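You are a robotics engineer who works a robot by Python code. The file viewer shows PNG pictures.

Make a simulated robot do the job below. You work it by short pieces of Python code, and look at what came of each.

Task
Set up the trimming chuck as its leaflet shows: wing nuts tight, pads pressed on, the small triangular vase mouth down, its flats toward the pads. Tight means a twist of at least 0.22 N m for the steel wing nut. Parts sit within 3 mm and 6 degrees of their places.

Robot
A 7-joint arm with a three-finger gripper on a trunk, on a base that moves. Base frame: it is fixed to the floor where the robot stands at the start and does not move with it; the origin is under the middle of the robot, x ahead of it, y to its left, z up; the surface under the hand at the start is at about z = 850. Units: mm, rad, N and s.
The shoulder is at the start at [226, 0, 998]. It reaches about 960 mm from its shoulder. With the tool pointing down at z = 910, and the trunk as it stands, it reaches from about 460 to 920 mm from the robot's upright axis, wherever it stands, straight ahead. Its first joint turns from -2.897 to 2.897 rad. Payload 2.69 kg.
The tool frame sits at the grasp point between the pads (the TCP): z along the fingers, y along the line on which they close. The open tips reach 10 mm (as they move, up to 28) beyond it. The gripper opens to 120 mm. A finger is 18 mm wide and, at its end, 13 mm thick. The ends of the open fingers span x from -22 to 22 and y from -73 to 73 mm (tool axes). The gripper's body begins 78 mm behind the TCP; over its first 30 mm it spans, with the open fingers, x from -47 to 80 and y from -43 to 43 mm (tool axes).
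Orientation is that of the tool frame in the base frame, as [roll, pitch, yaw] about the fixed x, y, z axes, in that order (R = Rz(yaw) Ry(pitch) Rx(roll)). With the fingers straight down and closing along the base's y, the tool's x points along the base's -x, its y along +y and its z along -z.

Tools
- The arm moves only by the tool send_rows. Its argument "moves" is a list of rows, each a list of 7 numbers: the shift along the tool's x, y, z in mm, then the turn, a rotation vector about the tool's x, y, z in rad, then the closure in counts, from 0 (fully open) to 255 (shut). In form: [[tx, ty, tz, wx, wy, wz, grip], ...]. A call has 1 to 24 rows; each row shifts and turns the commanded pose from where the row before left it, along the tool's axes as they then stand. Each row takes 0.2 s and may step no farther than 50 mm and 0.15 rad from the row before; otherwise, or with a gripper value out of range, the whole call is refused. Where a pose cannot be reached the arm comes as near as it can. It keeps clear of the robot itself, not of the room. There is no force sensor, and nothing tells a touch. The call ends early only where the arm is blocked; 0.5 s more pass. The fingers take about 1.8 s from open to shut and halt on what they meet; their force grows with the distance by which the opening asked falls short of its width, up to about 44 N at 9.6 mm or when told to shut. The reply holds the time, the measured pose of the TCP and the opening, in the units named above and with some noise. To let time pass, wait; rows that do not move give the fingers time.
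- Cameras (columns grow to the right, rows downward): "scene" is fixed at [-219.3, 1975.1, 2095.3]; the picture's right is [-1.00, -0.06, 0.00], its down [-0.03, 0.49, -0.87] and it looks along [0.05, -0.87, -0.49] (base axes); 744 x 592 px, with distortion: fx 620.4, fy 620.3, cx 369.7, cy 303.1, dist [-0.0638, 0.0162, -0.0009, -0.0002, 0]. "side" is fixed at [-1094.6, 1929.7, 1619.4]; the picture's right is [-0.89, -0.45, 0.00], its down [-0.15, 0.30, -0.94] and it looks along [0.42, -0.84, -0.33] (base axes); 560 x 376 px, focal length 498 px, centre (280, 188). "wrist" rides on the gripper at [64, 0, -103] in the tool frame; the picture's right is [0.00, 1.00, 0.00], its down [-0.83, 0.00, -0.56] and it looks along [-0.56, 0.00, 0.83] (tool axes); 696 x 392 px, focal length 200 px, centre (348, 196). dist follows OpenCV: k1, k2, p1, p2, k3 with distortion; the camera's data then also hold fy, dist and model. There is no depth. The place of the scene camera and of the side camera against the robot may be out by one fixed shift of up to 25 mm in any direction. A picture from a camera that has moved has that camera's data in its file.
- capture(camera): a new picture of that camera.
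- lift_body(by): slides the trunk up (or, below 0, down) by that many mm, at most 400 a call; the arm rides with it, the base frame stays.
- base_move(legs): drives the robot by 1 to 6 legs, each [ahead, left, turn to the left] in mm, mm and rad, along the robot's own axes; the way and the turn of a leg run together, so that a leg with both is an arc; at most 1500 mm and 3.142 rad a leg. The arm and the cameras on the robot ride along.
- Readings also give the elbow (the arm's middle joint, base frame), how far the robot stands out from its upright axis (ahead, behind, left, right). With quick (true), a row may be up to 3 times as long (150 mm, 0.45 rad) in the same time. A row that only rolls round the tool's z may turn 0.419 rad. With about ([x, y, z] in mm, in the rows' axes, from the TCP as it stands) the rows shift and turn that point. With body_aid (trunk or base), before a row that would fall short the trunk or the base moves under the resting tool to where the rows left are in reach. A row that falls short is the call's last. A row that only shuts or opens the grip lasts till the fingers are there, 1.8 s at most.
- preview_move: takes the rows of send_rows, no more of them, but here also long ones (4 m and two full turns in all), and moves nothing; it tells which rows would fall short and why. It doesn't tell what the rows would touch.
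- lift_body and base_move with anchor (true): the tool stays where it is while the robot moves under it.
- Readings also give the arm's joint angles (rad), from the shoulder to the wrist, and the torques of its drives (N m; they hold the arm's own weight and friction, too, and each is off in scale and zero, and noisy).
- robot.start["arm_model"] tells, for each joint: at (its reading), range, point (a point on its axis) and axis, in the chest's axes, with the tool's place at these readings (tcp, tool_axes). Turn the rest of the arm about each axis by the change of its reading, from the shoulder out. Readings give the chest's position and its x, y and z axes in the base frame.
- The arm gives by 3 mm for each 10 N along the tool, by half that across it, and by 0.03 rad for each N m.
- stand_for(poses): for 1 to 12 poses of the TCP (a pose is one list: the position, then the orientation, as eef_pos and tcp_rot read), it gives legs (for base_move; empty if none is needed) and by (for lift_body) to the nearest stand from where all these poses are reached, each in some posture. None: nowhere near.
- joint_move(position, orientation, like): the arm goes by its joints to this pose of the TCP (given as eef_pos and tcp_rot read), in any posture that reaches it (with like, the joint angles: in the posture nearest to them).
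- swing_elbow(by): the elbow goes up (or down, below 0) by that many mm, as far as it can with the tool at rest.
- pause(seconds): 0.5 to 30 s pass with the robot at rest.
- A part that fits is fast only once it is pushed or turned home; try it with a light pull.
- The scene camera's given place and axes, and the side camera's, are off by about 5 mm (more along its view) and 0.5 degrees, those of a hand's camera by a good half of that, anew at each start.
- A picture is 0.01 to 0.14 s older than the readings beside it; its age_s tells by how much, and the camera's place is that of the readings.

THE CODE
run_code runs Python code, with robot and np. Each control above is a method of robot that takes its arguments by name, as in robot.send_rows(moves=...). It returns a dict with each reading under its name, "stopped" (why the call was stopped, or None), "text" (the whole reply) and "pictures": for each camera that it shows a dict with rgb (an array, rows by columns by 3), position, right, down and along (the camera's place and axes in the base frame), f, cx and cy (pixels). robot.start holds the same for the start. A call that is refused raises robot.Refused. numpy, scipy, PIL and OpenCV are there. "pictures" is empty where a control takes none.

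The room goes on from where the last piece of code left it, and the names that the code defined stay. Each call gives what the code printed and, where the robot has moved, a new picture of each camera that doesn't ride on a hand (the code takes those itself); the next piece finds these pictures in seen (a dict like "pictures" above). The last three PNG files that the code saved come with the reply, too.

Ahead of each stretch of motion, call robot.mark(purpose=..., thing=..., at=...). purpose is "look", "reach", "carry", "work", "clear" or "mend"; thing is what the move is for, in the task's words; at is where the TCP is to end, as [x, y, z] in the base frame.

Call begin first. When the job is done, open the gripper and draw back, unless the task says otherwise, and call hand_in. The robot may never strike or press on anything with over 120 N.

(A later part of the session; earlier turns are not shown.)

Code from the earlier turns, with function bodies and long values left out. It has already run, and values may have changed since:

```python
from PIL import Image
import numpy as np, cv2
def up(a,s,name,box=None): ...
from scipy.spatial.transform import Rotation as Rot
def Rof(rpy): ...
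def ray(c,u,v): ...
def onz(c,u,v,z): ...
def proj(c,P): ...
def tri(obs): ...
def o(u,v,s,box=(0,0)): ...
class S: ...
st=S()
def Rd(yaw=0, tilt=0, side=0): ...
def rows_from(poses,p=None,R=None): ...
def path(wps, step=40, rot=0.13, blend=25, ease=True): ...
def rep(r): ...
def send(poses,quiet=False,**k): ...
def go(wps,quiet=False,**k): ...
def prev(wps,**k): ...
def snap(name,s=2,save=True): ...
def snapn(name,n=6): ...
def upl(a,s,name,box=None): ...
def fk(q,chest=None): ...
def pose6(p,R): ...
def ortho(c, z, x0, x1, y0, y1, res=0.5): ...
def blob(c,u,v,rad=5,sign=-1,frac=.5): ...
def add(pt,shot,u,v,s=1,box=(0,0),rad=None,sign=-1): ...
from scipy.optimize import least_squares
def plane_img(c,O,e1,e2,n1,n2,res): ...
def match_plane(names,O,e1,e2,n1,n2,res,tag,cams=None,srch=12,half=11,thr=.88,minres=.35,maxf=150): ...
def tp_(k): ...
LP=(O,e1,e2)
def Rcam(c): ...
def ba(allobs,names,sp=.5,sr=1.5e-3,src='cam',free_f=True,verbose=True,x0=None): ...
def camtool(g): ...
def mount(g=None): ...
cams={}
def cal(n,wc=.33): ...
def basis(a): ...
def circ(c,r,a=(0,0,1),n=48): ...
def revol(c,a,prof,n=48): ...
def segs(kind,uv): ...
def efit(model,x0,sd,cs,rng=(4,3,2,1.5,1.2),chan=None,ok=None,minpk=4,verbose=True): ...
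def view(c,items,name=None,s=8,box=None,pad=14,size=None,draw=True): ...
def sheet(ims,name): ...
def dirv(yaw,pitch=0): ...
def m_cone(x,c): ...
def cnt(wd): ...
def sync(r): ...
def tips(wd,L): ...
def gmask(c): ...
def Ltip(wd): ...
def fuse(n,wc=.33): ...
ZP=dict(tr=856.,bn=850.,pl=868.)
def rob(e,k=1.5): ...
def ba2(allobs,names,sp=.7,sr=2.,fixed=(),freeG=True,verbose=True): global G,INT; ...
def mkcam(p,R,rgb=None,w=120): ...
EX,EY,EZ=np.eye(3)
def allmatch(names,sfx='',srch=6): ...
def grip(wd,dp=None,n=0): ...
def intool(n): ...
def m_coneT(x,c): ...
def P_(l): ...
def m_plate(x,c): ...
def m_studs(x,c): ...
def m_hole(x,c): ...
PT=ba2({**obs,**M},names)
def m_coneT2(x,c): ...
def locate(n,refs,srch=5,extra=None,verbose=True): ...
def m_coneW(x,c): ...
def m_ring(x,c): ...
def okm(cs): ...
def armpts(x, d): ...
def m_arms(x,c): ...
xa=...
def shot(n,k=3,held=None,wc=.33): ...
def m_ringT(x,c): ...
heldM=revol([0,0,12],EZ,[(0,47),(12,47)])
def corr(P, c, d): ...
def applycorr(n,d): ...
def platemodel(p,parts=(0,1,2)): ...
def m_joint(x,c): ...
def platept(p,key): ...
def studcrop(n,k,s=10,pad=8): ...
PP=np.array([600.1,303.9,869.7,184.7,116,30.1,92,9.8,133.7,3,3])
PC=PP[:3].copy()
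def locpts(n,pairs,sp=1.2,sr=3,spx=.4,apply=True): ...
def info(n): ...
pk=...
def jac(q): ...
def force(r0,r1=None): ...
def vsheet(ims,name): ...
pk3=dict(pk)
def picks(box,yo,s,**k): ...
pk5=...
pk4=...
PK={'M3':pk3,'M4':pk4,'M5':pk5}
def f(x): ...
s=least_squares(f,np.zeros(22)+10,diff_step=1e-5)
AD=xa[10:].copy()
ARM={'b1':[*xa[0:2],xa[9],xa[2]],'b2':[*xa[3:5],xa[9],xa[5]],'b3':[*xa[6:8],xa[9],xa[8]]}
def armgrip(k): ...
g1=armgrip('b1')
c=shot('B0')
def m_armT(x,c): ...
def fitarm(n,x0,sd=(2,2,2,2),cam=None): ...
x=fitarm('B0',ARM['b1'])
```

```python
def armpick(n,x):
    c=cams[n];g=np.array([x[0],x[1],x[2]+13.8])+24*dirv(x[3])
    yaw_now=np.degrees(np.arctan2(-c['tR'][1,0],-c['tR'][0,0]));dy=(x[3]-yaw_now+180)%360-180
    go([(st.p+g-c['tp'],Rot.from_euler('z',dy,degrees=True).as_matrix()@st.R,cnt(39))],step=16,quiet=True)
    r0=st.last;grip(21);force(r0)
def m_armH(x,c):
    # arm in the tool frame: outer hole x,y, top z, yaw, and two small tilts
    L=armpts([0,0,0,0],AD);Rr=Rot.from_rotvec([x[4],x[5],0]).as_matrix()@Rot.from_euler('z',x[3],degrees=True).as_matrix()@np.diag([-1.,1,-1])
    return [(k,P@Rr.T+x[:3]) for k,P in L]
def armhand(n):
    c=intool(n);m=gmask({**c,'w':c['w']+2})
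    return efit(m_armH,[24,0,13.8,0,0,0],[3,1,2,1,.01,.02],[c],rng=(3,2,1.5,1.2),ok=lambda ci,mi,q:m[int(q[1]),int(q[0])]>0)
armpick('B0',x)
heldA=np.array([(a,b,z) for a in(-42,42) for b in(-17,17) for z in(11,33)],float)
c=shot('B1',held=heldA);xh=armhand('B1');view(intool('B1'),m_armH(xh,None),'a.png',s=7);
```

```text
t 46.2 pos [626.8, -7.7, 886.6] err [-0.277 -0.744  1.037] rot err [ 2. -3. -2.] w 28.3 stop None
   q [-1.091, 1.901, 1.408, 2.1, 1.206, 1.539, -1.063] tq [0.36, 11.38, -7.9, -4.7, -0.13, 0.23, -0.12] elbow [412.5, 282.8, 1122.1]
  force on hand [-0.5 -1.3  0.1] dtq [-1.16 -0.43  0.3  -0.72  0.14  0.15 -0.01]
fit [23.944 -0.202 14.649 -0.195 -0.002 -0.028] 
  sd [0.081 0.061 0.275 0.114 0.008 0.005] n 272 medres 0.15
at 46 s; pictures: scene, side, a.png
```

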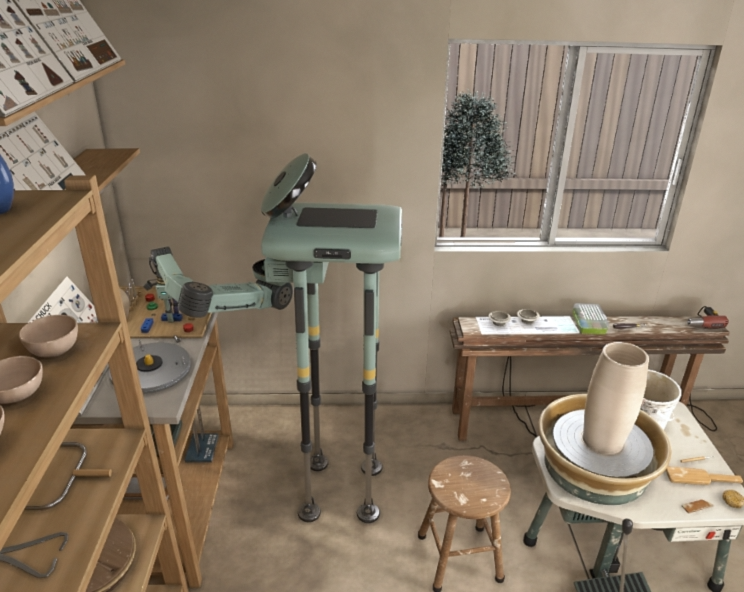

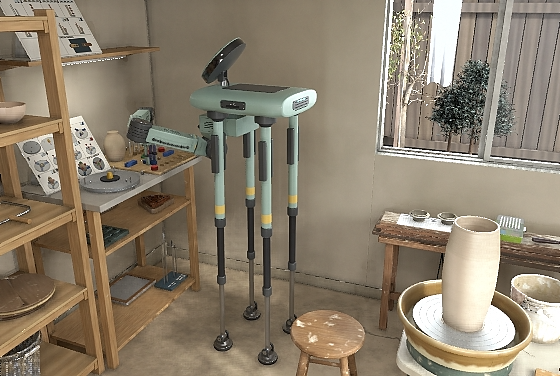

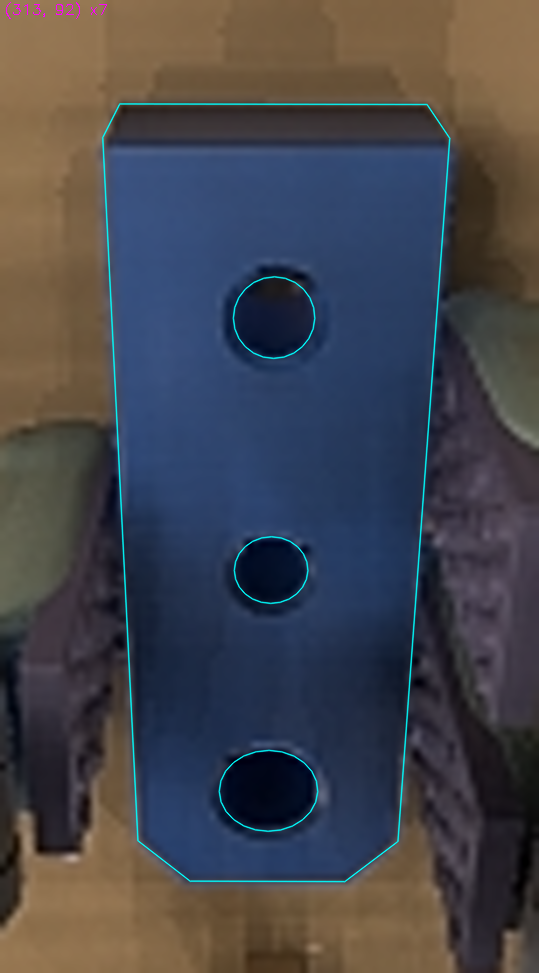

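```python
def armhand(n):
    c=intool(n);m=gmask({**c,'w':c['w']+2})
    return efit(m_armH,[24,0,13.8,0,0,0],[3,1,2,1,.002,.002],[c],rng=(3,2,1.5,1.2),ok=lambda ci,mi,q:m[int(q[1]),int(q[0])]>0)
xh=armhand('B1')
xm5=efit(m_ringT,[-1.2,-.2,12.4,0,0],[3,3,3,.002,.002],[intool('M5')],rng=(2,1.5,1.2),ok=okm([intool('M5')]),minpk=10,verbose=False)
MAT=cams['M5']['tp']+cams['M5']['tR']@xm5[:3];print('mat',MAT)
def station(k): return PP[3]+120*'ABC'.index(k)
def armpose(k,xh,dz):
    R=Rd(station(k)+180+xh[3]);return platept(PP,k+'sb')+[0,0,dz]-R@np.array([xh[0],xh[1],xh[2]+AD[4]]),R
q,Rq=armpose('C',xh,35);print(q)
robot.mark(purpose='carry',thing='blue arm',at=armpose('C',xh,0)[0].round().tolist())
go([(st.p+[2,12,62],None,None),(q+[-2,-25,16],Rq,None),(q,Rq,None)],blend=30,step=46)
c=shot('B2',held=heldA);upl(c['rgb'],2,'a.png')
```

```text
fit [23.746 -0.178 13.385 -0.137 -0.    -0.001] 
  sd [0.079 0.054 0.216 0.113 0.002 0.002] n 279 medres 0.22
mat [600.652 305.12  877.093]
[639.639 387.263 935.275]
t 49.1 pos [640.4, 388.2, 936.3] err [0.761 0.937 1.025] rot err [-0.  2. -2.] w 28.3 stop None
   q [-1.494, 1.904, 1.503, 1.408, 1.25, 1.688, -1.068] tq [-0.05, 17.7, -9.46, -4.42, -0.03, 0.18, -0.16] elbow [287.8, 334.5, 1117.2]
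at 49 s; pictures: scene, side, a.png
```

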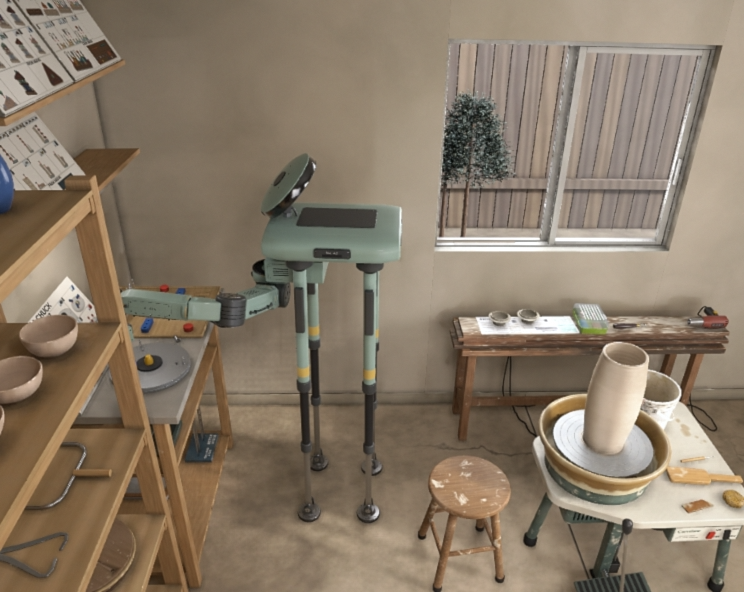

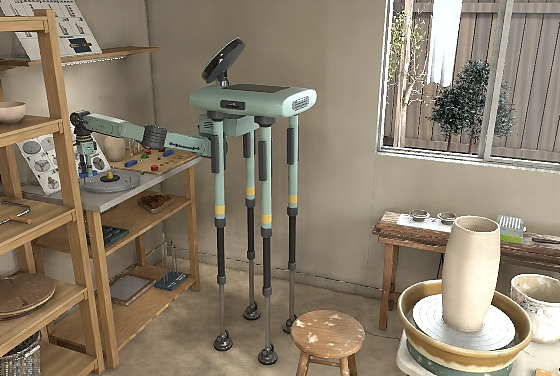

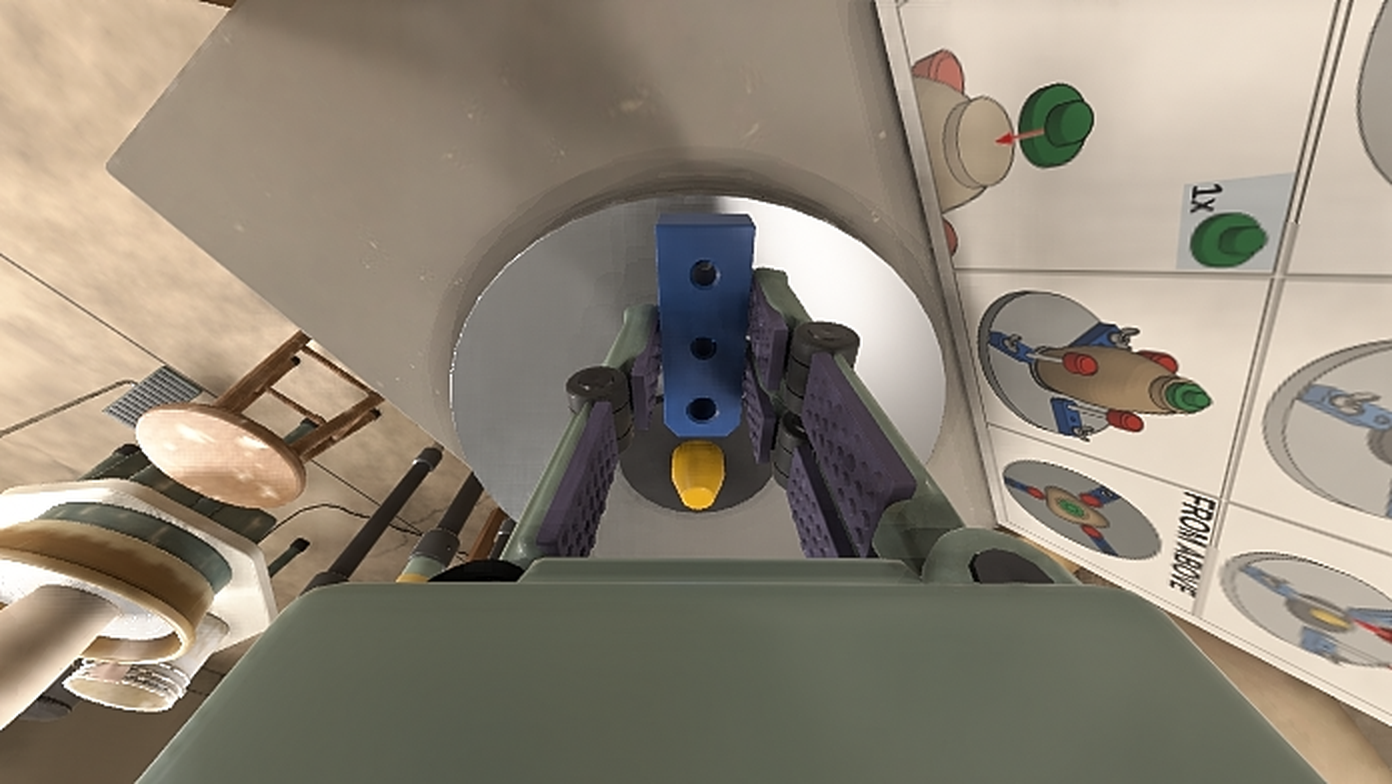

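```python
import inspect
def efit(model,x0,sd,cs,rng=(4,3,2,1.5,1.2),chan=None,ok=None,minpk=4,verbose=True,extra=None,xs=None,ew=.7):
    x0=np.array(x0,float);x=x0.copy() if xs is None else np.array(xs,float);sd=np.array(sd,float)
    ims=[np.ascontiguousarray(c['rgb'].astype(np.float32) if chan is None else c['rgb'].astype(np.float32)@np.array(chan,np.float32)) for c in cs]
    for k in rng:
        D=[]
        for ci,c in enumerate(cs):
            im=ims[ci]
            for mi,(kind,P) in enumerate(model(x,c)):
                if ((P-c['position'])@c['along']).min()<15 and kind=='hull': continue
                dep=(P-c['position'])@c['along'];uv=proj(c,P);acc=0
                for i,j in segs(kind,uv):
                    L=np.linalg.norm(uv[j]-uv[i])
                    if L<1e-6 or L>900 or min(dep[i],dep[j])<15: continue
                    t=(uv[j]-uv[i])/L;nn=np.array([t[1],-t[0]])
                    ss=np.arange(acc,L,1.0);acc=(acc-L)%1.0
                    for s in ss:
                        q=uv[i]+t*s
                        if not(2<q[0]<im.shape[1]-3 and 1<q[1]<im.shape[0]-3): continue
                        if ok is not None and not ok(ci,mi,q): continue
                        ds=np.arange(-k-.75,k+.76,.25);Q=(q+np.outer(ds,nn)).astype(np.float32)
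                        pr=cv2.remap(im,Q[:,:1].copy(),Q[:,1:].copy(),cv2.INTER_CUBIC).reshape(len(ds),-1)
                        gr=np.linalg.norm(pr[4:]-pr[:-4],axis=1);dd=ds[2:-2]
                        m=np.argmax(gr*np.exp(-.5*(dd/k)**2))
                        while 0<m<len(gr)-1 and max(gr[m-1],gr[m+1])>gr[m]: m+=1 if gr[m+1]>gr[m-1] else -1
                        if m==0 or m==len(gr)-1 or gr[m]<minpk: continue
                        den=gr[m-1]+gr[m+1]-2*gr[m];off=dd[m]+(.25*.5*(gr[m-1]-gr[m+1])/den if den<0 else 0)
                        D.append((ci,mi,i,j,s/L,*(q+nn*off),*nn))
        D=np.array(D).reshape(-1,9);I=D[:,:4].astype(int)
        def res(z):
            xx=x0+(z-10)*sd;e=np.zeros(len(D))
            for ci,c in enumerate(cs):
                for mi,(kind,P) in enumerate(model(xx,c)):
                    m=(I[:,0]==ci)&(I[:,1]==mi)
                    if not m.any(): continue
                    uv=proj(c,P);q=uv[I[m,2]]*(1-D[m,4:5])+uv[I[m,3]]*D[m,4:5]
                    e[m]=((q-D[m,5:7])*D[m,7:9]).sum(1)
            sc_=max(.35,k/4);e=np.sign(e)*np.sqrt(np.log1p((e/sc_)**2))*sc_/ew
            return np.r_[e,z-10,extra(xx) if extra else []]
        s=least_squares(res,(x-x0)/sd+10,diff_step=1e-5,method='lm');x=x0+(s.x-10)*sd
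    er=np.sqrt(np.diag(np.linalg.inv(s.jac.T@s.jac)))*sd
    if verbose: print('fit',x,'\n  sd',er,'n',len(D),'medres',round(float(np.median(np.abs(s.fun[:len(D)]))*ew),2))
    return x
def fixedmodels():
    L=[('loop',circ(PC,PP[8],n=180))]
    if 'vase' not in placed:
        L+=[('hull',revol(PC,EZ,[(7.4,14),(18.3,14),(33.7,8.3)])),('hull',revol(MAT,EZ,[(0,43.8),(-7.3,43.8)],72))]
    for k in 'ABC':
        if 'arm'+k in placed: L+=armpts(placed['arm'+k],AD)[:1]+armpts(placed['arm'+k],AD)[2:3]
    return L
placed={}
def planept(k,c,uv):
    if k[:2]=='lf':
        d=ray(c,*uv);return c['position']+d*((LFP[0]-c['position'])@LFP[1])/(d@LFP[1])
    return onz(c,*uv,ZP[k[:2]])
Q=np.array([P for k,P in PT.items() if k[:2]=='lf']);m=np.ones(len(Q),bool)
for i in range(4):
    cq=Q[m].mean(0);nq=np.linalg.svd(Q[m]-cq)[2][2];m=np.abs((Q-cq)@nq)<.5
LFP=(cq,nq);print(LFP,m.mean())
e1=LP[1]-nq*(LP[1]@nq);e1/=np.linalg.norm(e1);e2=LP[2]-nq*(LP[2]@nq)-e1*(LP[2]@e1);e2/=np.linalg.norm(e2);LP=(LP[0]-nq*((LP[0]-cq)@nq),e1,e2)
def locall(n,refs,models=None,srch=7,rng=(3,2,1.5,1.2),sp=1.5,sr=3,mask=None,pairs=None,verbose=True):
    c=cams[n];P=[];U=[]
    for rep_ in range(1):
        M=allmatch(list(refs)+[n],srch=srch) if refs else {}
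        for k,v in M.items():
            if n in v:
                P.append(np.mean([planept(k,cams[s],uv) for s,uv in v.items() if s!=n],0));U.append(v[n])
    for a,b in (pairs or []): P+=[a]*3;U+=[b]*3
    P=np.array(P).reshape(-1,3);U=np.array(U).reshape(-1,2)
    ex=(lambda d:rob((np.atleast_2d(proj(c,corr(P,c,d)))-U)/.4,1.).ravel()) if len(P) else None
    L=fixedmodels() if models is None else models
    d0=np.zeros(6);sd=np.array([sp]*3+[sr]*3,float)
    if len(P)>5: d0=least_squares(lambda d:np.r_[ex(d-10),(d-10)/sd],d0+10,diff_step=1e-5).x-10
    mk=gmask(c) if mask is None else mask
    d=efit(lambda d,cc:[(k,corr(Q,c,d)) for k,Q in L],np.zeros(6),sd,[c],rng=rng,ok=lambda ci,mi,q:mk[int(q[1]),int(q[0])]>0,minpk=10,verbose=False,extra=ex,xs=d0,ew=1.2) if L else d0
    if verbose: print('matches',len(P),'pts-only d',d0.round(2),'joint d',d.round(2),'med',np.median(np.linalg.norm(np.atleast_2d(proj(c,corr(P,c,d)))-U,axis=1)).round(2) if len(P) else None)
    applycorr(n,d)
    if verbose: info(n)
    return c
c=locall('B2',['L1','A1','C5','C7','M3'])
xh=armhand('B2')
def armerr(n,k,xh):
    c=cams[n];L=m_armH(xh,None);out=[]
    for mi,key in [(1,'st'),(2,'pt')]:
        hb=c['tp']+c['tR']@(L[mi][1].mean(0)+[0,0,AD[4]]);out.append(platept(PP,k+key)-hb)
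    print('stud top - hole bottom',out[0].round(2),' pin top - hole bottom',out[1].round(2));return out
e=armerr('B2','C',xh)
vsheet([view(c,fixedmodels(),s=3,box=(200,80,500,280)),view(c,[('loop',circ(platept(PP,'Cst'),2.1))],s=16,pad=12)],'a.png')
```

```text
(array([776.735, 358.78 , 911.066]), array([ 0.865,  0.067, -0.497])) 1.0
matches 58 pts-only d [ 1.83  1.75 -0.54 -2.45 -2.3   0.07] joint d [ 1.59  0.89 -0.62 -0.91 -2.95  3.61] med 0.31
B2 tp [641.64 389.25 935.14] vs cmd [ 2.    1.99 -0.13] [-1.2 -2.4  2.5] vs tcp [ 1.2  1.  -1.2] vs cam [ 1.5 -0.4 -0.6]
fit [23.831  0.055 12.983  0.246  0.    -0.001] 
  sd [0.089 0.059 0.229 0.123 0.002 0.002] n 275 medres 0.29
stud top - hole bottom [-2.27 -1.95 -5.16]  pin top - hole bottom [ -2.14  -1.91 -24.49]
at 49 s; pictures: a.png
```

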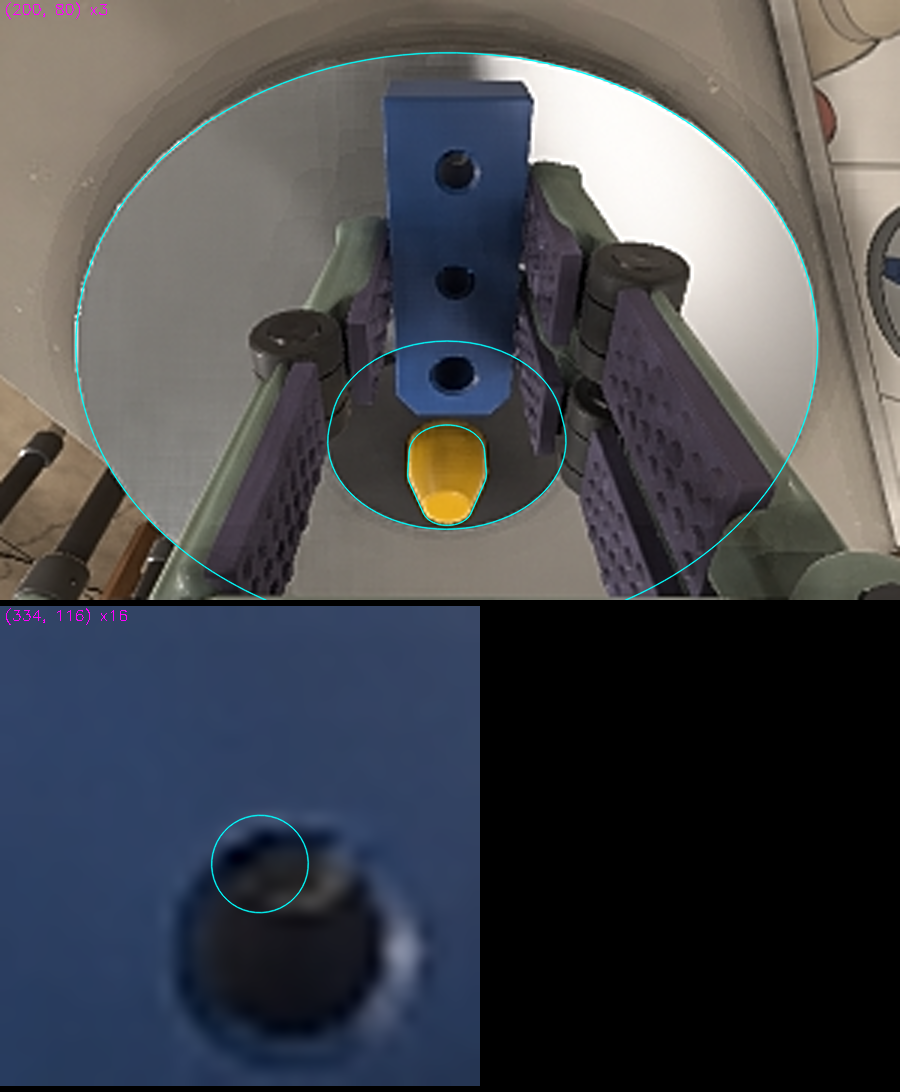

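```python
xh=np.array([23.8,-.05,13.3,.05,0,0]);e=armerr('B2','C',xh)
go([(st.p+[*(e[0][:2]+e[1][:2])/2,e[0][2]+1.0],None,None)])
c=shot('B3',held=heldA);locall('B3',['L1','A1','C5','C7','M3']);e=armerr('B3','C',xh)
view(c,[('loop',circ(platept(PP,'Cst'),2.1))],'a.png',s=16,pad=12);
```

```text
stud top - hole bottom [-2.16 -1.97 -4.85]  pin top - hole bottom [ -2.1   -1.89 -24.15]
t 49.6 pos [637.1, 387.3, 932.8] err [-0.409  1.967  1.372] rot err [ 1.  1. -2.] w 28.3 stop None
   q [-1.504, 1.902, 1.501, 1.429, 1.251, 1.681, -1.079] tq [0.61, 17.61, -9.26, -4.94, -0.08, 0.33, -0.11] elbow [284.6, 335.9, 1117.3]
matches 57 pts-only d [ 2.03  0.19  0.06 -0.32 -3.33 -0.55] joint d [ 1.79 -0.65  0.03  1.17 -3.7   2.8 ] med 0.28
B3 tp [639.17 386.16 932.53] vs cmd [1.66 0.83 1.1 ] [ 2.1 -3.3  0.9] vs tcp [ 2.1 -1.1 -0.3] vs cam [ 1.6 -1.6 -0.7]
stud top - hole bottom [ 0.25  1.04 -2.31]  pin top - hole bottom [  0.34   1.1  -21.53]
at 50 s; pictures: scene, side, a.png
```

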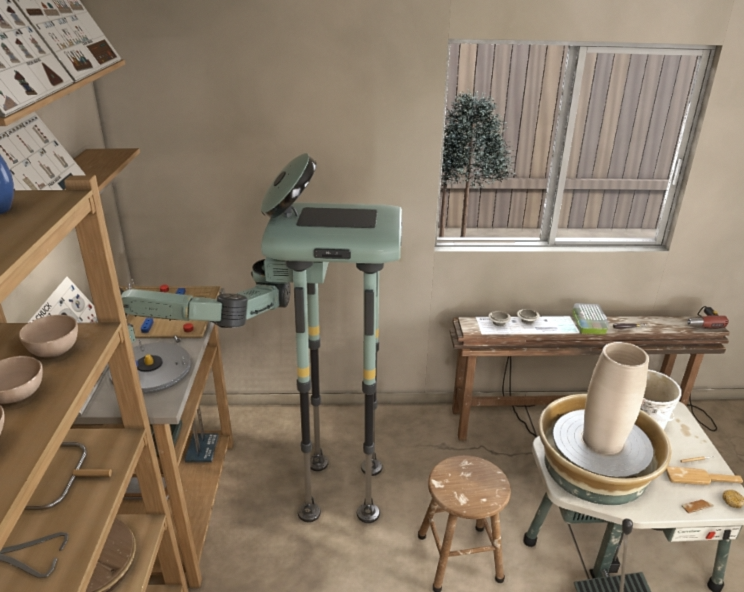

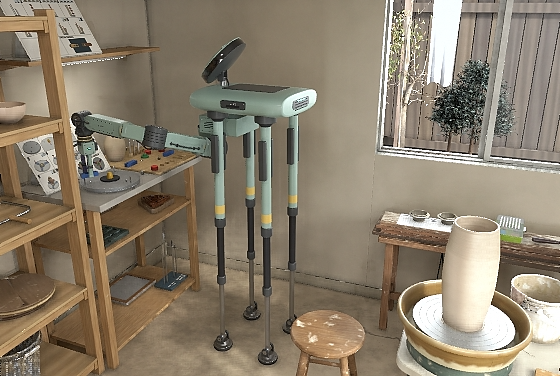

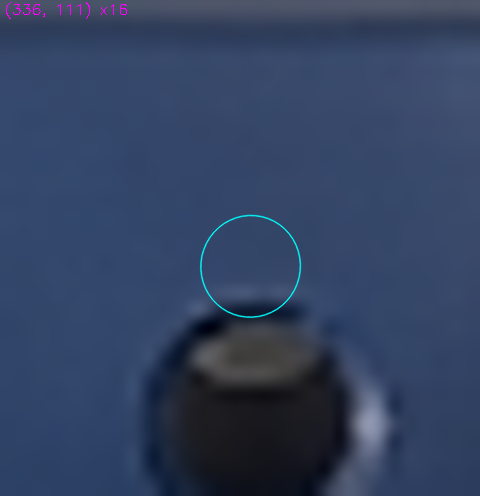

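```python
r0=st.last
q=st.p+[.2,.7,0]
send([(q+[0,0,-1.5],st.R,st.g),(q+[0,0,-5],st.R,st.g),(q+[0,0,-12],st.R,st.g),(q+[0,0,-19.5],st.R,st.g)]);force(r0)
c=shot('B4',held=heldA);locall('B4',['L1','A1','C5','C7','M3']);e=armerr('B4','C',xh)
view(c,[('loop',circ(platept(PP,'Cst'),2.1))],'a.png',s=16,pad=12);
```

```text
t 50.8 pos [637.3, 386.6, 912.0] err [-0.409  0.567  0.072] rot err [-1. -1. -6.] w 28.3 stop None
   q [-1.513, 1.874, 1.524, 1.457, 1.272, 1.649, -1.086] tq [0.61, 16.27, -9.09, -5.09, 0.08, 0.31, -0.1] elbow [278.8, 338.6, 1107.6]
  force on hand [-0.2 -0.6  1.2] dtq [ 0.   -1.34  0.17 -0.15  0.16 -0.02  0.01]
matches 48 pts-only d [ 1.43  1.21 -0.68 -0.79 -2.48  0.1 ] joint d [ 1.29  0.3  -0.95  0.01 -3.38  3.55] med 0.34
B4 tp [638.61 387.15 910.79] vs cmd [ 0.9   1.12 -1.14] [ 0.3 -3.9  0.4] vs tcp [ 1.3  0.5 -1.2] vs cam [ 1.7 -0.7 -0.5]
stud top - hole bottom [ 0.78  0.11 19.46]  pin top - hole bottom [0.88 0.16 0.21]
at 51 s; pictures: scene, side, a.png
```

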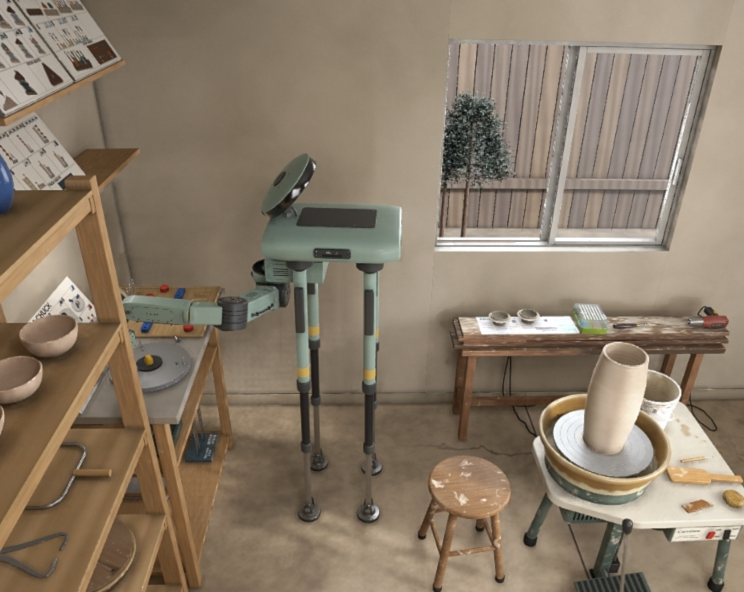

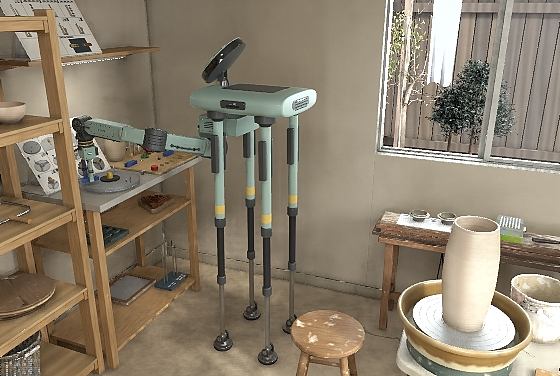

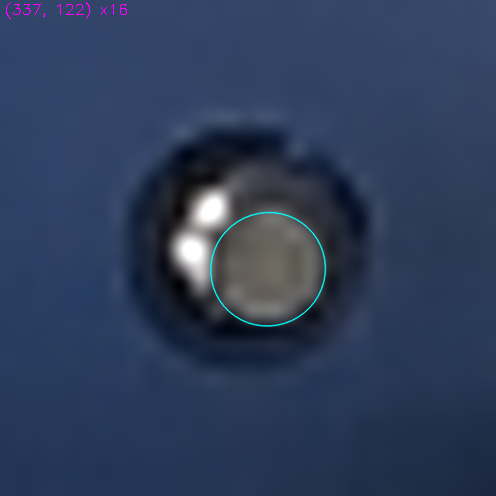

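```python
r0=st.last
q=st.p+[.6,.1,0]
send([(q+[0,0,-1.5],st.R,st.g),(q+[0,0,-6],st.R,st.g),(q+[0,0,-10.8],st.R,st.g)]);F=force(r0)
c=shot('B5',held=heldA);locall('B5',['L1','A1','C5','C7','M3']);e=armerr('B5','C',xh)
```

```text
t 51.7 pos [637.7, 386.5, 900.3] err [-0.609  0.367 -0.828] rot err [-2. -1. -6.] w 28.3 stop None
   q [-1.511, 1.862, 1.536, 1.464, 1.283, 1.635, -1.089] tq [0.09, 17.19, -9.57, -4.71, 0.41, -0.02, -0.12] elbow [282.9, 340.5, 1104.3]
  force on hand [-1.1 -1.  -0.7] dtq [-0.52  0.92 -0.48  0.38  0.33 -0.33 -0.02]
matches 40 pts-only d [ 1.38  0.99 -0.2  -1.17 -1.45  0.77] joint d [ 1.31  0.07 -0.5  -0.74 -2.14  3.81] med 0.34
B5 tp [639.52 387.17 900.07] vs cmd [ 1.21  1.03 -1.05] [-1.  -2.8  0.3] vs tcp [ 1.8  0.7 -0.2] vs cam [ 0.9 -1.5 -0.2]
stud top - hole bottom [-0.1   0.13 30.22]  pin top - hole bottom [ 0.    0.18 10.93]
at 52 s; pictures: scene, side
```

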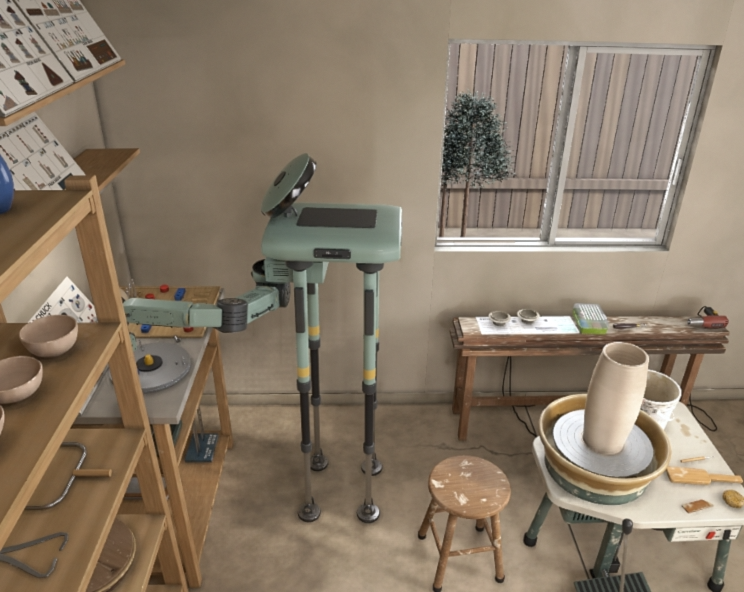

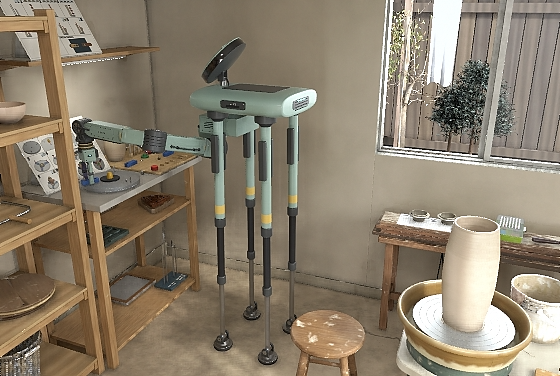

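```python
def release_arm(k,n):
    robot.mark(purpose='clear',thing='blue arm',at=(st.p+[0,0,50]).round().tolist())
    grip(42)
    c=shot(n,held=None)
    x0=[*platept(PP,k+'sb')[:2],PC[2]+AD[4],station(k)+180]
    return c,x0
c,x0=release_arm('C','B6');c['held']=heldA;locall('B6',['L1','A1','C5','C7','M3'])
x=fitarm('B6',x0);print(x-x0);placed['armC']=x0
g3=armgrip('b3')
robot.mark(purpose='reach',thing='blue arm',at=g3.round().tolist())
go([(st.p+[0,-4,55],None,None),([645,100,975],Rd(170),None),(g3+[0,20,65],Rd(94.5),None),(g3+[0,0,24],None,cnt(44))],blend=35,step=46,rot=.145)
c=shot('B7');upl(c['rgb'],2,'a.png')
x=fitarm('B7',ARM['b3']);print(x-ARM['b3']);info('B7')
```

```text
t 52.5 pos [638.6, 389.7, 899.7] err [ 0.291  3.567 -1.428] rot err [-1. -1. -6.] w 41.4 stop None
   q [-1.511, 1.862, 1.536, 1.461, 1.285, 1.635, -1.087] tq [0.44, 16.4, -8.65, -3.75, -0.32, 0.31, -0.2] elbow [282.9, 340.5, 1104.3]
matches 45 pts-only d [ 0.93  1.19 -0.11  0.09 -1.62  0.07] joint d [ 0.8   0.21 -0.53  0.97 -3.6   3.66] med 0.39
B6 tp [639.78 388.21 899.69] vs cmd [ 1.47  2.08 -1.44] [ 1.2 -4.8  0.9] vs tcp [ 1.2 -1.5 -0. ] vs cam [-0.3  0.1 -0.2]
fit [649.657 408.824 887.792 604.66 ] 
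  sd [0.051 0.073 0.172 0.11 ] n 387 medres 0.23
[-0.021  0.041  0.902 -0.04 ]
t 57.7 pos [655.4, -186.8, 912.5] err [-0.92   1.588  0.667] rot err [-1.  3. -6.] w 43.6 stop None
   q [-0.548, 1.82, 1.37, 1.838, 1.272, 1.691, 0.162] tq [-0.07, 13.27, -9.88, -4.0, -0.18, 0.19, -0.06] elbow [539.8, 154.2, 1092.2]
fit [ 656.911 -210.36   874.131   94.665] 
  sd [0.067 0.101 0.281 0.146] n 354 medres 0.33
[-1.286  1.955  0.098  0.18 ]
B7 tp [ 655.88 -187.43  911.36] vs cmd [-0.44  0.96 -0.47] [-1.   1.1 -3.2] vs tcp [ 0.5 -0.6 -1.1] vs cam [-0.  -0.3  1.6]
at 58 s; pictures: scene, side, a.png
```

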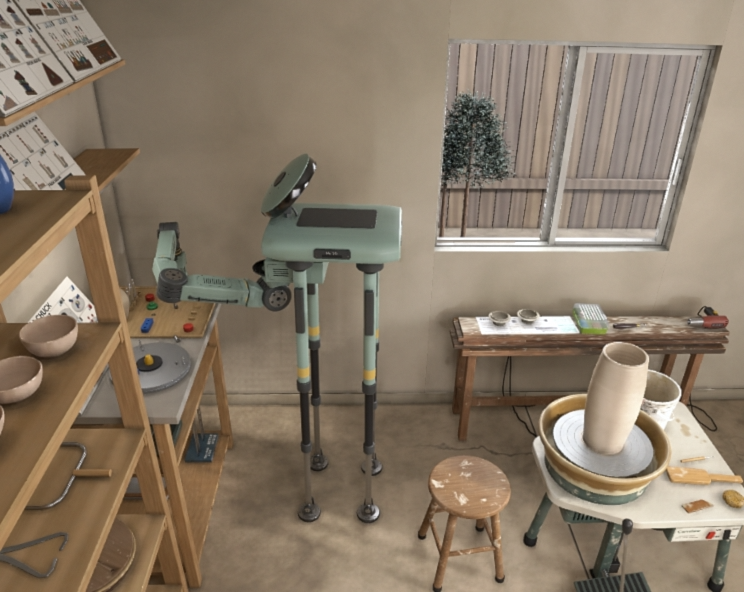

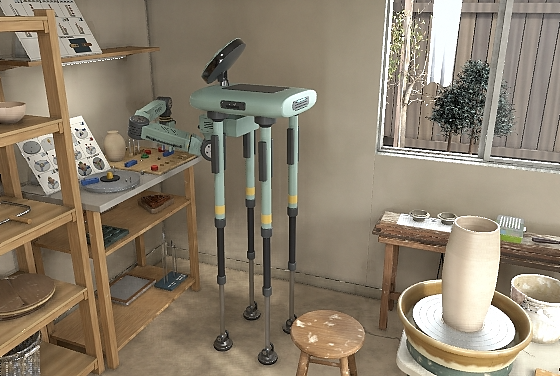

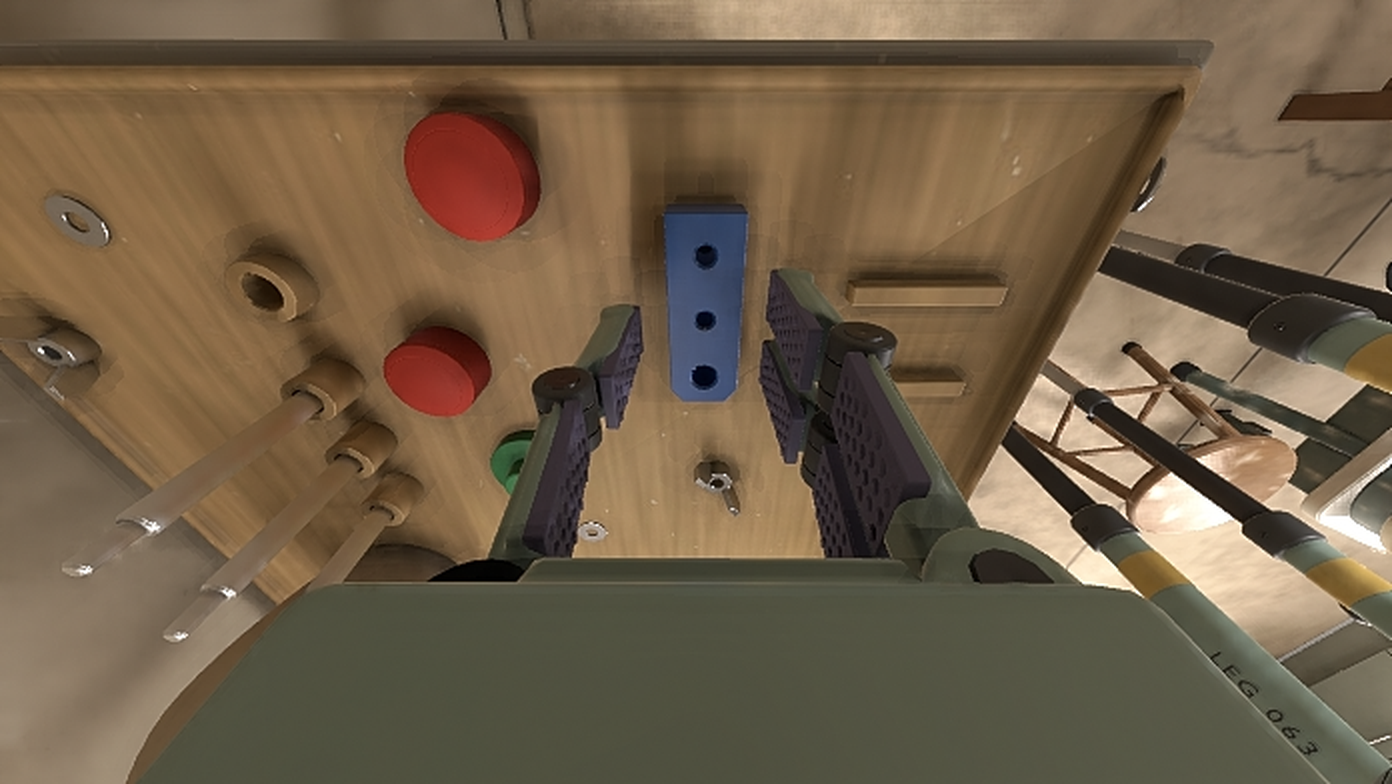

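```python
TH=17.8
placed['armC'][2]=PC[2]+18
def armpose(k,xh,dz):
    R=Rd(station(k)+180+xh[3]);return platept(PP,k+'sb')+[0,0,dz]-R@np.array([xh[0],xh[1],xh[2]+TH]),R
def armerr(n,k,xh):
    c=cams[n];L=m_armH(xh,None);out=[]
    for mi,key in [(1,'st'),(2,'pt')]:
        hb=c['tp']+c['tR']@(L[mi][1].mean(0)+[0,0,TH]);out.append(platept(PP,k+key)-hb)
    print('stud top - hole bottom',out[0].round(2),' pin top - hole bottom',out[1].round(2));return out
armpick('B7',x)
c=shot('B8',held=heldA);xh1=armhand('B8')
q,Rq=armpose('B',xh1,34);q=q+[-1.2,-.5,0]
robot.mark(purpose='carry',thing='blue arm',at=armpose('B',xh1,0)[0].round().tolist())
go([(st.p+[0,12,62],None,None),(q+[0,-30,14],Rq,None),(q,Rq,None)],blend=30,step=46)
c=shot('B9',held=heldA);upl(c['rgb'],2,'a.png')
locall('B9',['L1','A1','C5','C7','M3']);xh2=armhand('B9');xh=(xh1+xh2)/2;e=armerr('B9','B',xh)
```

```text
t 59.9 pos [656.1, -186.7, 887.2] err [ 0.702  0.697 -1.203] rot err [-0.  3. -4.] w 28.2 stop None
   q [-0.555, 1.794, 1.407, 1.868, 1.306, 1.66, 0.145] tq [0.55, 14.17, -9.75, -4.12, -0.14, 0.23, -0.13] elbow [542.5, 157.7, 1082.8]
  force on hand [ 0.5 -0.2 -0.9] dtq [ 0.55  0.6  -0.15 -0.11 -0.12  0.11 -0.02]
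fit [24.218  0.15  13.674 -0.261  0.     0.   ] 
  sd [0.083 0.063 0.228 0.133 0.002 0.002] n 263 medres 0.31
t 62.8 pos [651.1, 229.5, 932.3] err [-0.271  1.419 -2.874] rot err [-4.  0. -4.] w 28.2 stop None
   q [-1.414, 1.808, 1.323, 1.761, 1.281, 1.759, 0.567] tq [1.02, 15.24, -9.44, -4.23, -0.05, 0.27, -0.18] elbow [312.8, 337.1, 1090.4]
matches 77 pts-only d [ 0.92 -0.1  -0.21 -6.87  0.28  0.07] joint d [ 0.8  -0.11 -0.42 -6.81 -1.44 -0.28] med 0.14
B9 tp [651.86 229.28 932.84] vs cmd [ 0.49  1.2  -2.33] [-10.3  -2.2  -2.4] vs tcp [ 0.8 -0.2  0.5] vs cam [ 1.1 -1.3  0.5]
fit [24.203  0.035 13.56   0.11   0.    -0.   ] 
  sd [0.083 0.054 0.225 0.115 0.002 0.002] n 270 medres 0.22
stud top - hole bottom [ 0.64 -0.38 -1.86]  pin top - hole bottom [  0.58  -0.53 -20.92]
at 63 s; pictures: scene, side, a.png
```

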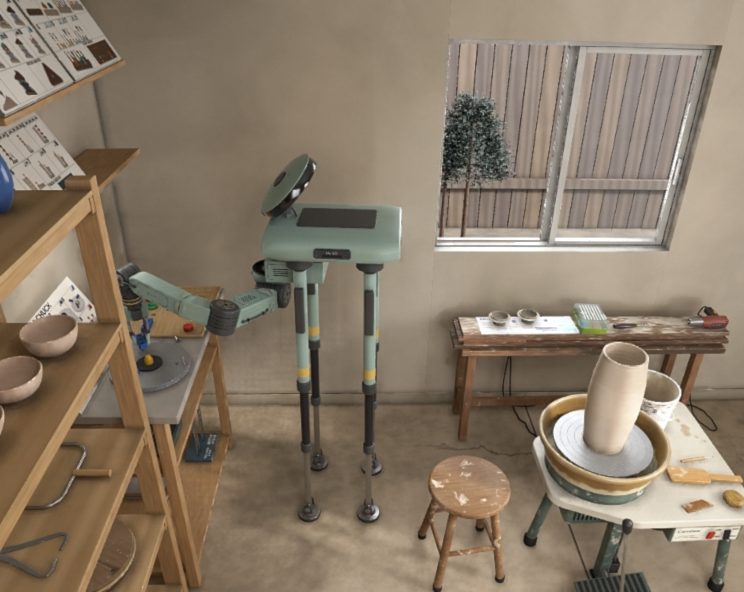

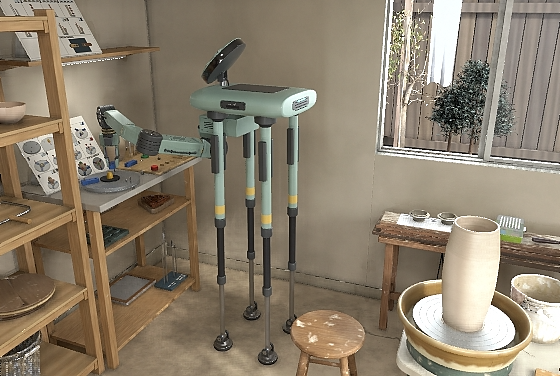

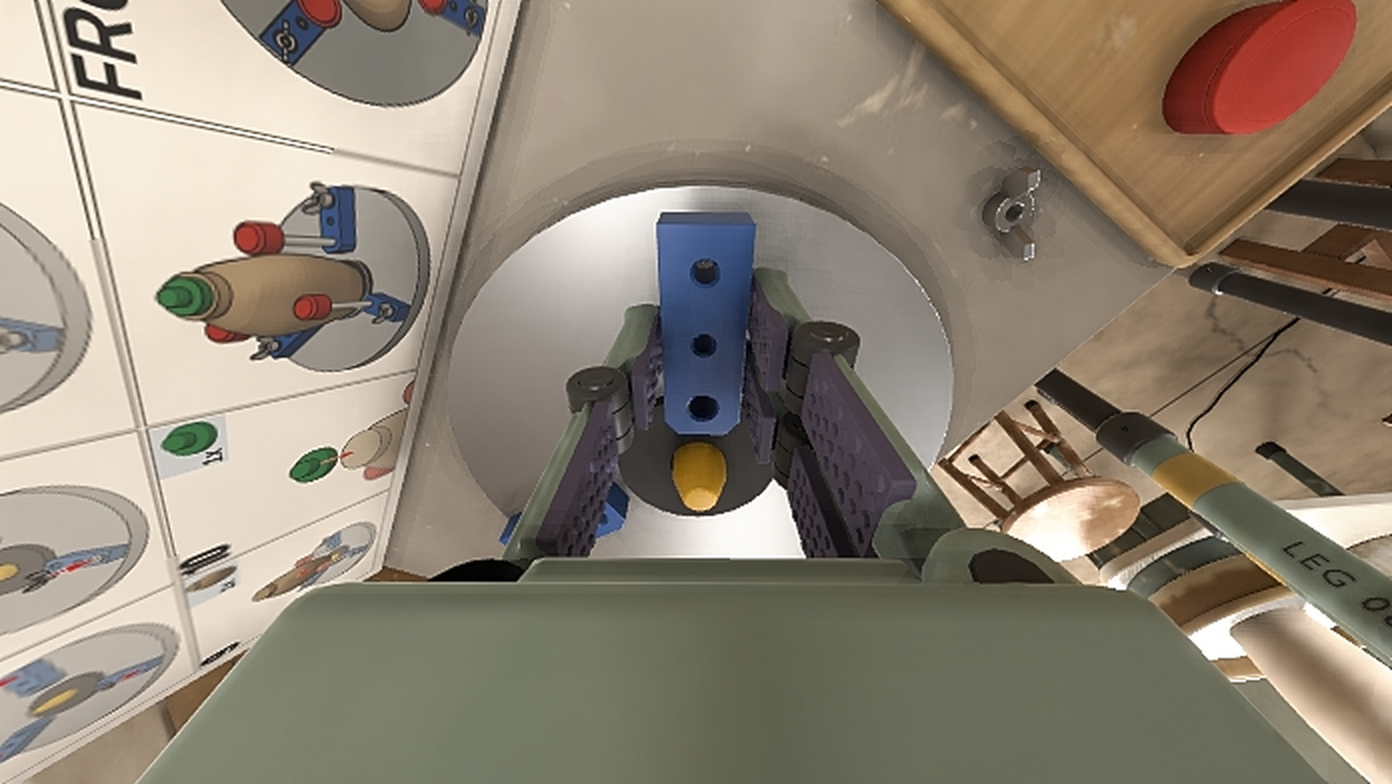

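```python
REF=['L1','A1','C5','C7','M3']
def arminsert(n,k,xh):
    e=armerr(n,k,xh);r0=st.last
    q=st.p+[*(e[0][:2]+e[1][:2])/2,e[0][2]]
    send([(q+[0,0,dz],st.R,st.g) for dz in(.5,-3,-10,-18)]);F=force(r0)
    c=shot(n+'a',held=heldA);locall(n+'a',REF);e=armerr(n+'a',k,xh)
    if F[2]>4 or e[0][2]<14: print('check!');return False
    r0=st.last;q=st.p+[*(e[0][:2]+e[1][:2])*.4,0];D=PP[5]-e[0][2]
    send([(q+[0,0,-D*a],st.R,st.g) for a in(.2,.6,1)]);F=force(r0)
    c=shot(n+'b',held=heldA);locall(n+'b',REF);e=armerr(n+'b',k,xh)
    return e[0][2]>PP[5]-2.5
print(arminsert('B9','B',xh))
```

```text
stud top - hole bottom [ 0.64 -0.38 -1.86]  pin top - hole bottom [  0.58  -0.53 -20.92]
t 64.1 pos [651.8, 229.3, 914.2] err [-0.185  1.675 -1.118] rot err [-4.  0. -4.] w 28.2 stop None
   q [-1.415, 1.785, 1.349, 1.782, 1.307, 1.735, 0.562] tq [0.15, 14.08, -9.78, -3.23, 0.0, 0.19, -0.13] elbow [316.4, 338.4, 1083.1]
  force on hand [0.  0.4 0.6] dtq [-0.87 -1.16 -0.34  1.    0.05 -0.08  0.05]
matches 62 pts-only d [ 1.44 -0.07  0.15 -4.24  1.17  0.36] joint d [ 1.24 -0.06 -0.14 -4.43 -1.96 -0.47] med 0.18
B9a tp [652.96 228.55 914.43] vs cmd [ 0.97  0.93 -0.89] [-7.4 -2.9 -2.7] vs tcp [ 1.2 -0.7  0.2] vs cam [ 1.6 -0.4  0.2]
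stud top - hole bottom [-0.47  0.26 16.61]  pin top - hole bottom [-0.53  0.1  -2.51]
t 65.0 pos [651.3, 230.4, 901.6] err [-0.286  2.63  -0.221] rot err [-2. -1. -2.] w 28.2 stop None
   q [-1.421, 1.772, 1.367, 1.799, 1.325, 1.717, 0.555] tq [1.14, 13.76, -9.22, -3.56, -0.55, -0.03, -0.09] elbow [311.7, 340.5, 1073.0]
  force on hand [-0.2  1.8  1.2] dtq [ 0.99 -0.32  0.56 -0.33 -0.55 -0.22  0.04]
matches 52 pts-only d [ 0.94 -1.    0.64 -4.23  1.01  1.18] joint d [ 0.82 -0.97  0.42 -4.38 -1.22  0.53] med 0.19
B9b tp [652.23 228.41 902.01] vs cmd [0.65 0.64 0.19] [-6.  -2.  -1.3] vs tcp [ 0.9 -2.   0.4] vs cam [ 0.9 -1.5  0.7]
stud top - hole bottom [ 0.26  0.33 29.07]  pin top - hole bottom [0.22 0.2  9.91]
True
at 65 s; pictures: scene, side
```

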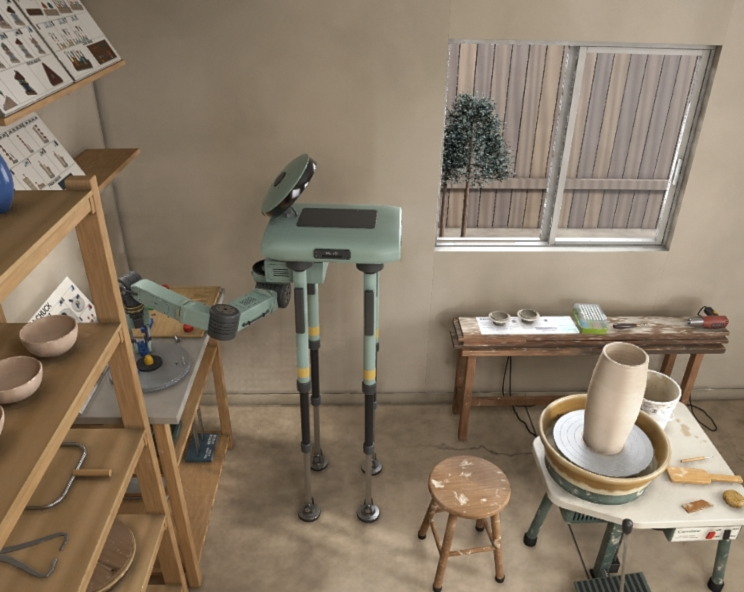

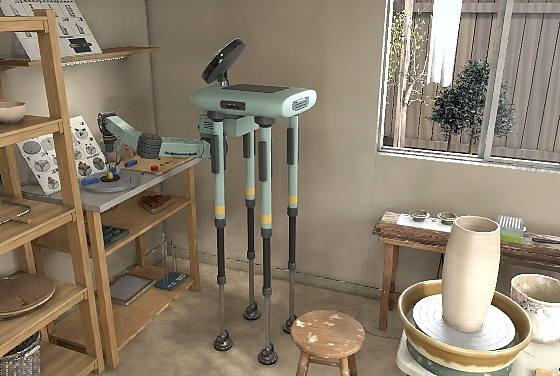

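```python
c,x0=release_arm('B','B10');x0[2]=PC[2]+18;c['held']=heldA;locall('B10',REF)
x=fitarm('B10',x0);print(x-x0);placed['armB']=x0
g2=armgrip('b2')
robot.mark(purpose='reach',thing='blue arm',at=g2.round().tolist())
go([(st.p+[0,-2,48],None,None),(g2+[-6,22,58],Rd(94.65),None),(g2+[-1,1,24],None,cnt(44))],blend=30,step=46,rot=.145)
c=shot('B11');upl(c['rgb'],2,'a.png')
x=fitarm('B11',ARM['b2']);print(x-ARM['b2']);info('B11')
```

```text
t 65.7 pos [650.6, 229.0, 900.6] err [-0.986  1.23  -1.221] rot err [-2. -1. -2.] w 41.7 stop None
   q [-1.421, 1.77, 1.368, 1.801, 1.326, 1.716, 0.553] tq [0.26, 14.6, -9.71, -3.91, -0.23, 0.24, -0.09] elbow [313.8, 343.2, 1073.8]
matches 48 pts-only d [ 1.29 -1.13  0.39 -4.55  0.78 -0.69] joint d [ 1.24 -1.1   0.06 -4.33 -1.64 -0.99] med 0.19
B10 tp [652.2  227.94 900.88] vs cmd [ 0.61  0.17 -0.94] [-6.1 -2.3 -2.1] vs tcp [ 1.6 -1.1  0.3] vs cam [ 1.5 -2.4  0.8]
fit [665.854 208.42  887.652 484.   ] 
  sd [0.061 0.071 0.185 0.103] n 385 medres 0.22
[-0.288 -0.103 -0.048 -0.7  ]
t 68.1 pos [700.4, 60.3, 912.5] err [-1.224  1.58   0.667] rot err [-1.  1. -4.] w 44.1 stop None
   q [-1.059, 1.803, 1.363, 1.803, 1.293, 1.714, 0.705] tq [0.53, 14.76, -9.74, -3.98, -0.09, 0.26, -0.19] elbow [424.0, 286.3, 1088.2]
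fit [703.024  35.665 873.325  94.321] 
  sd [0.06  0.1   0.278 0.136] n 345 medres 0.27
[-1.547  1.867 -0.708 -0.331]
B11 tp [700.94  59.76 912.17] vs cmd [-0.69  1.04  0.34] [-1.4  0.5 -2.5] vs tcp [ 0.5 -0.5 -0.3] vs cam [ 0.1 -0.5 -0. ]
at 68 s; pictures: scene, side, a.png
```

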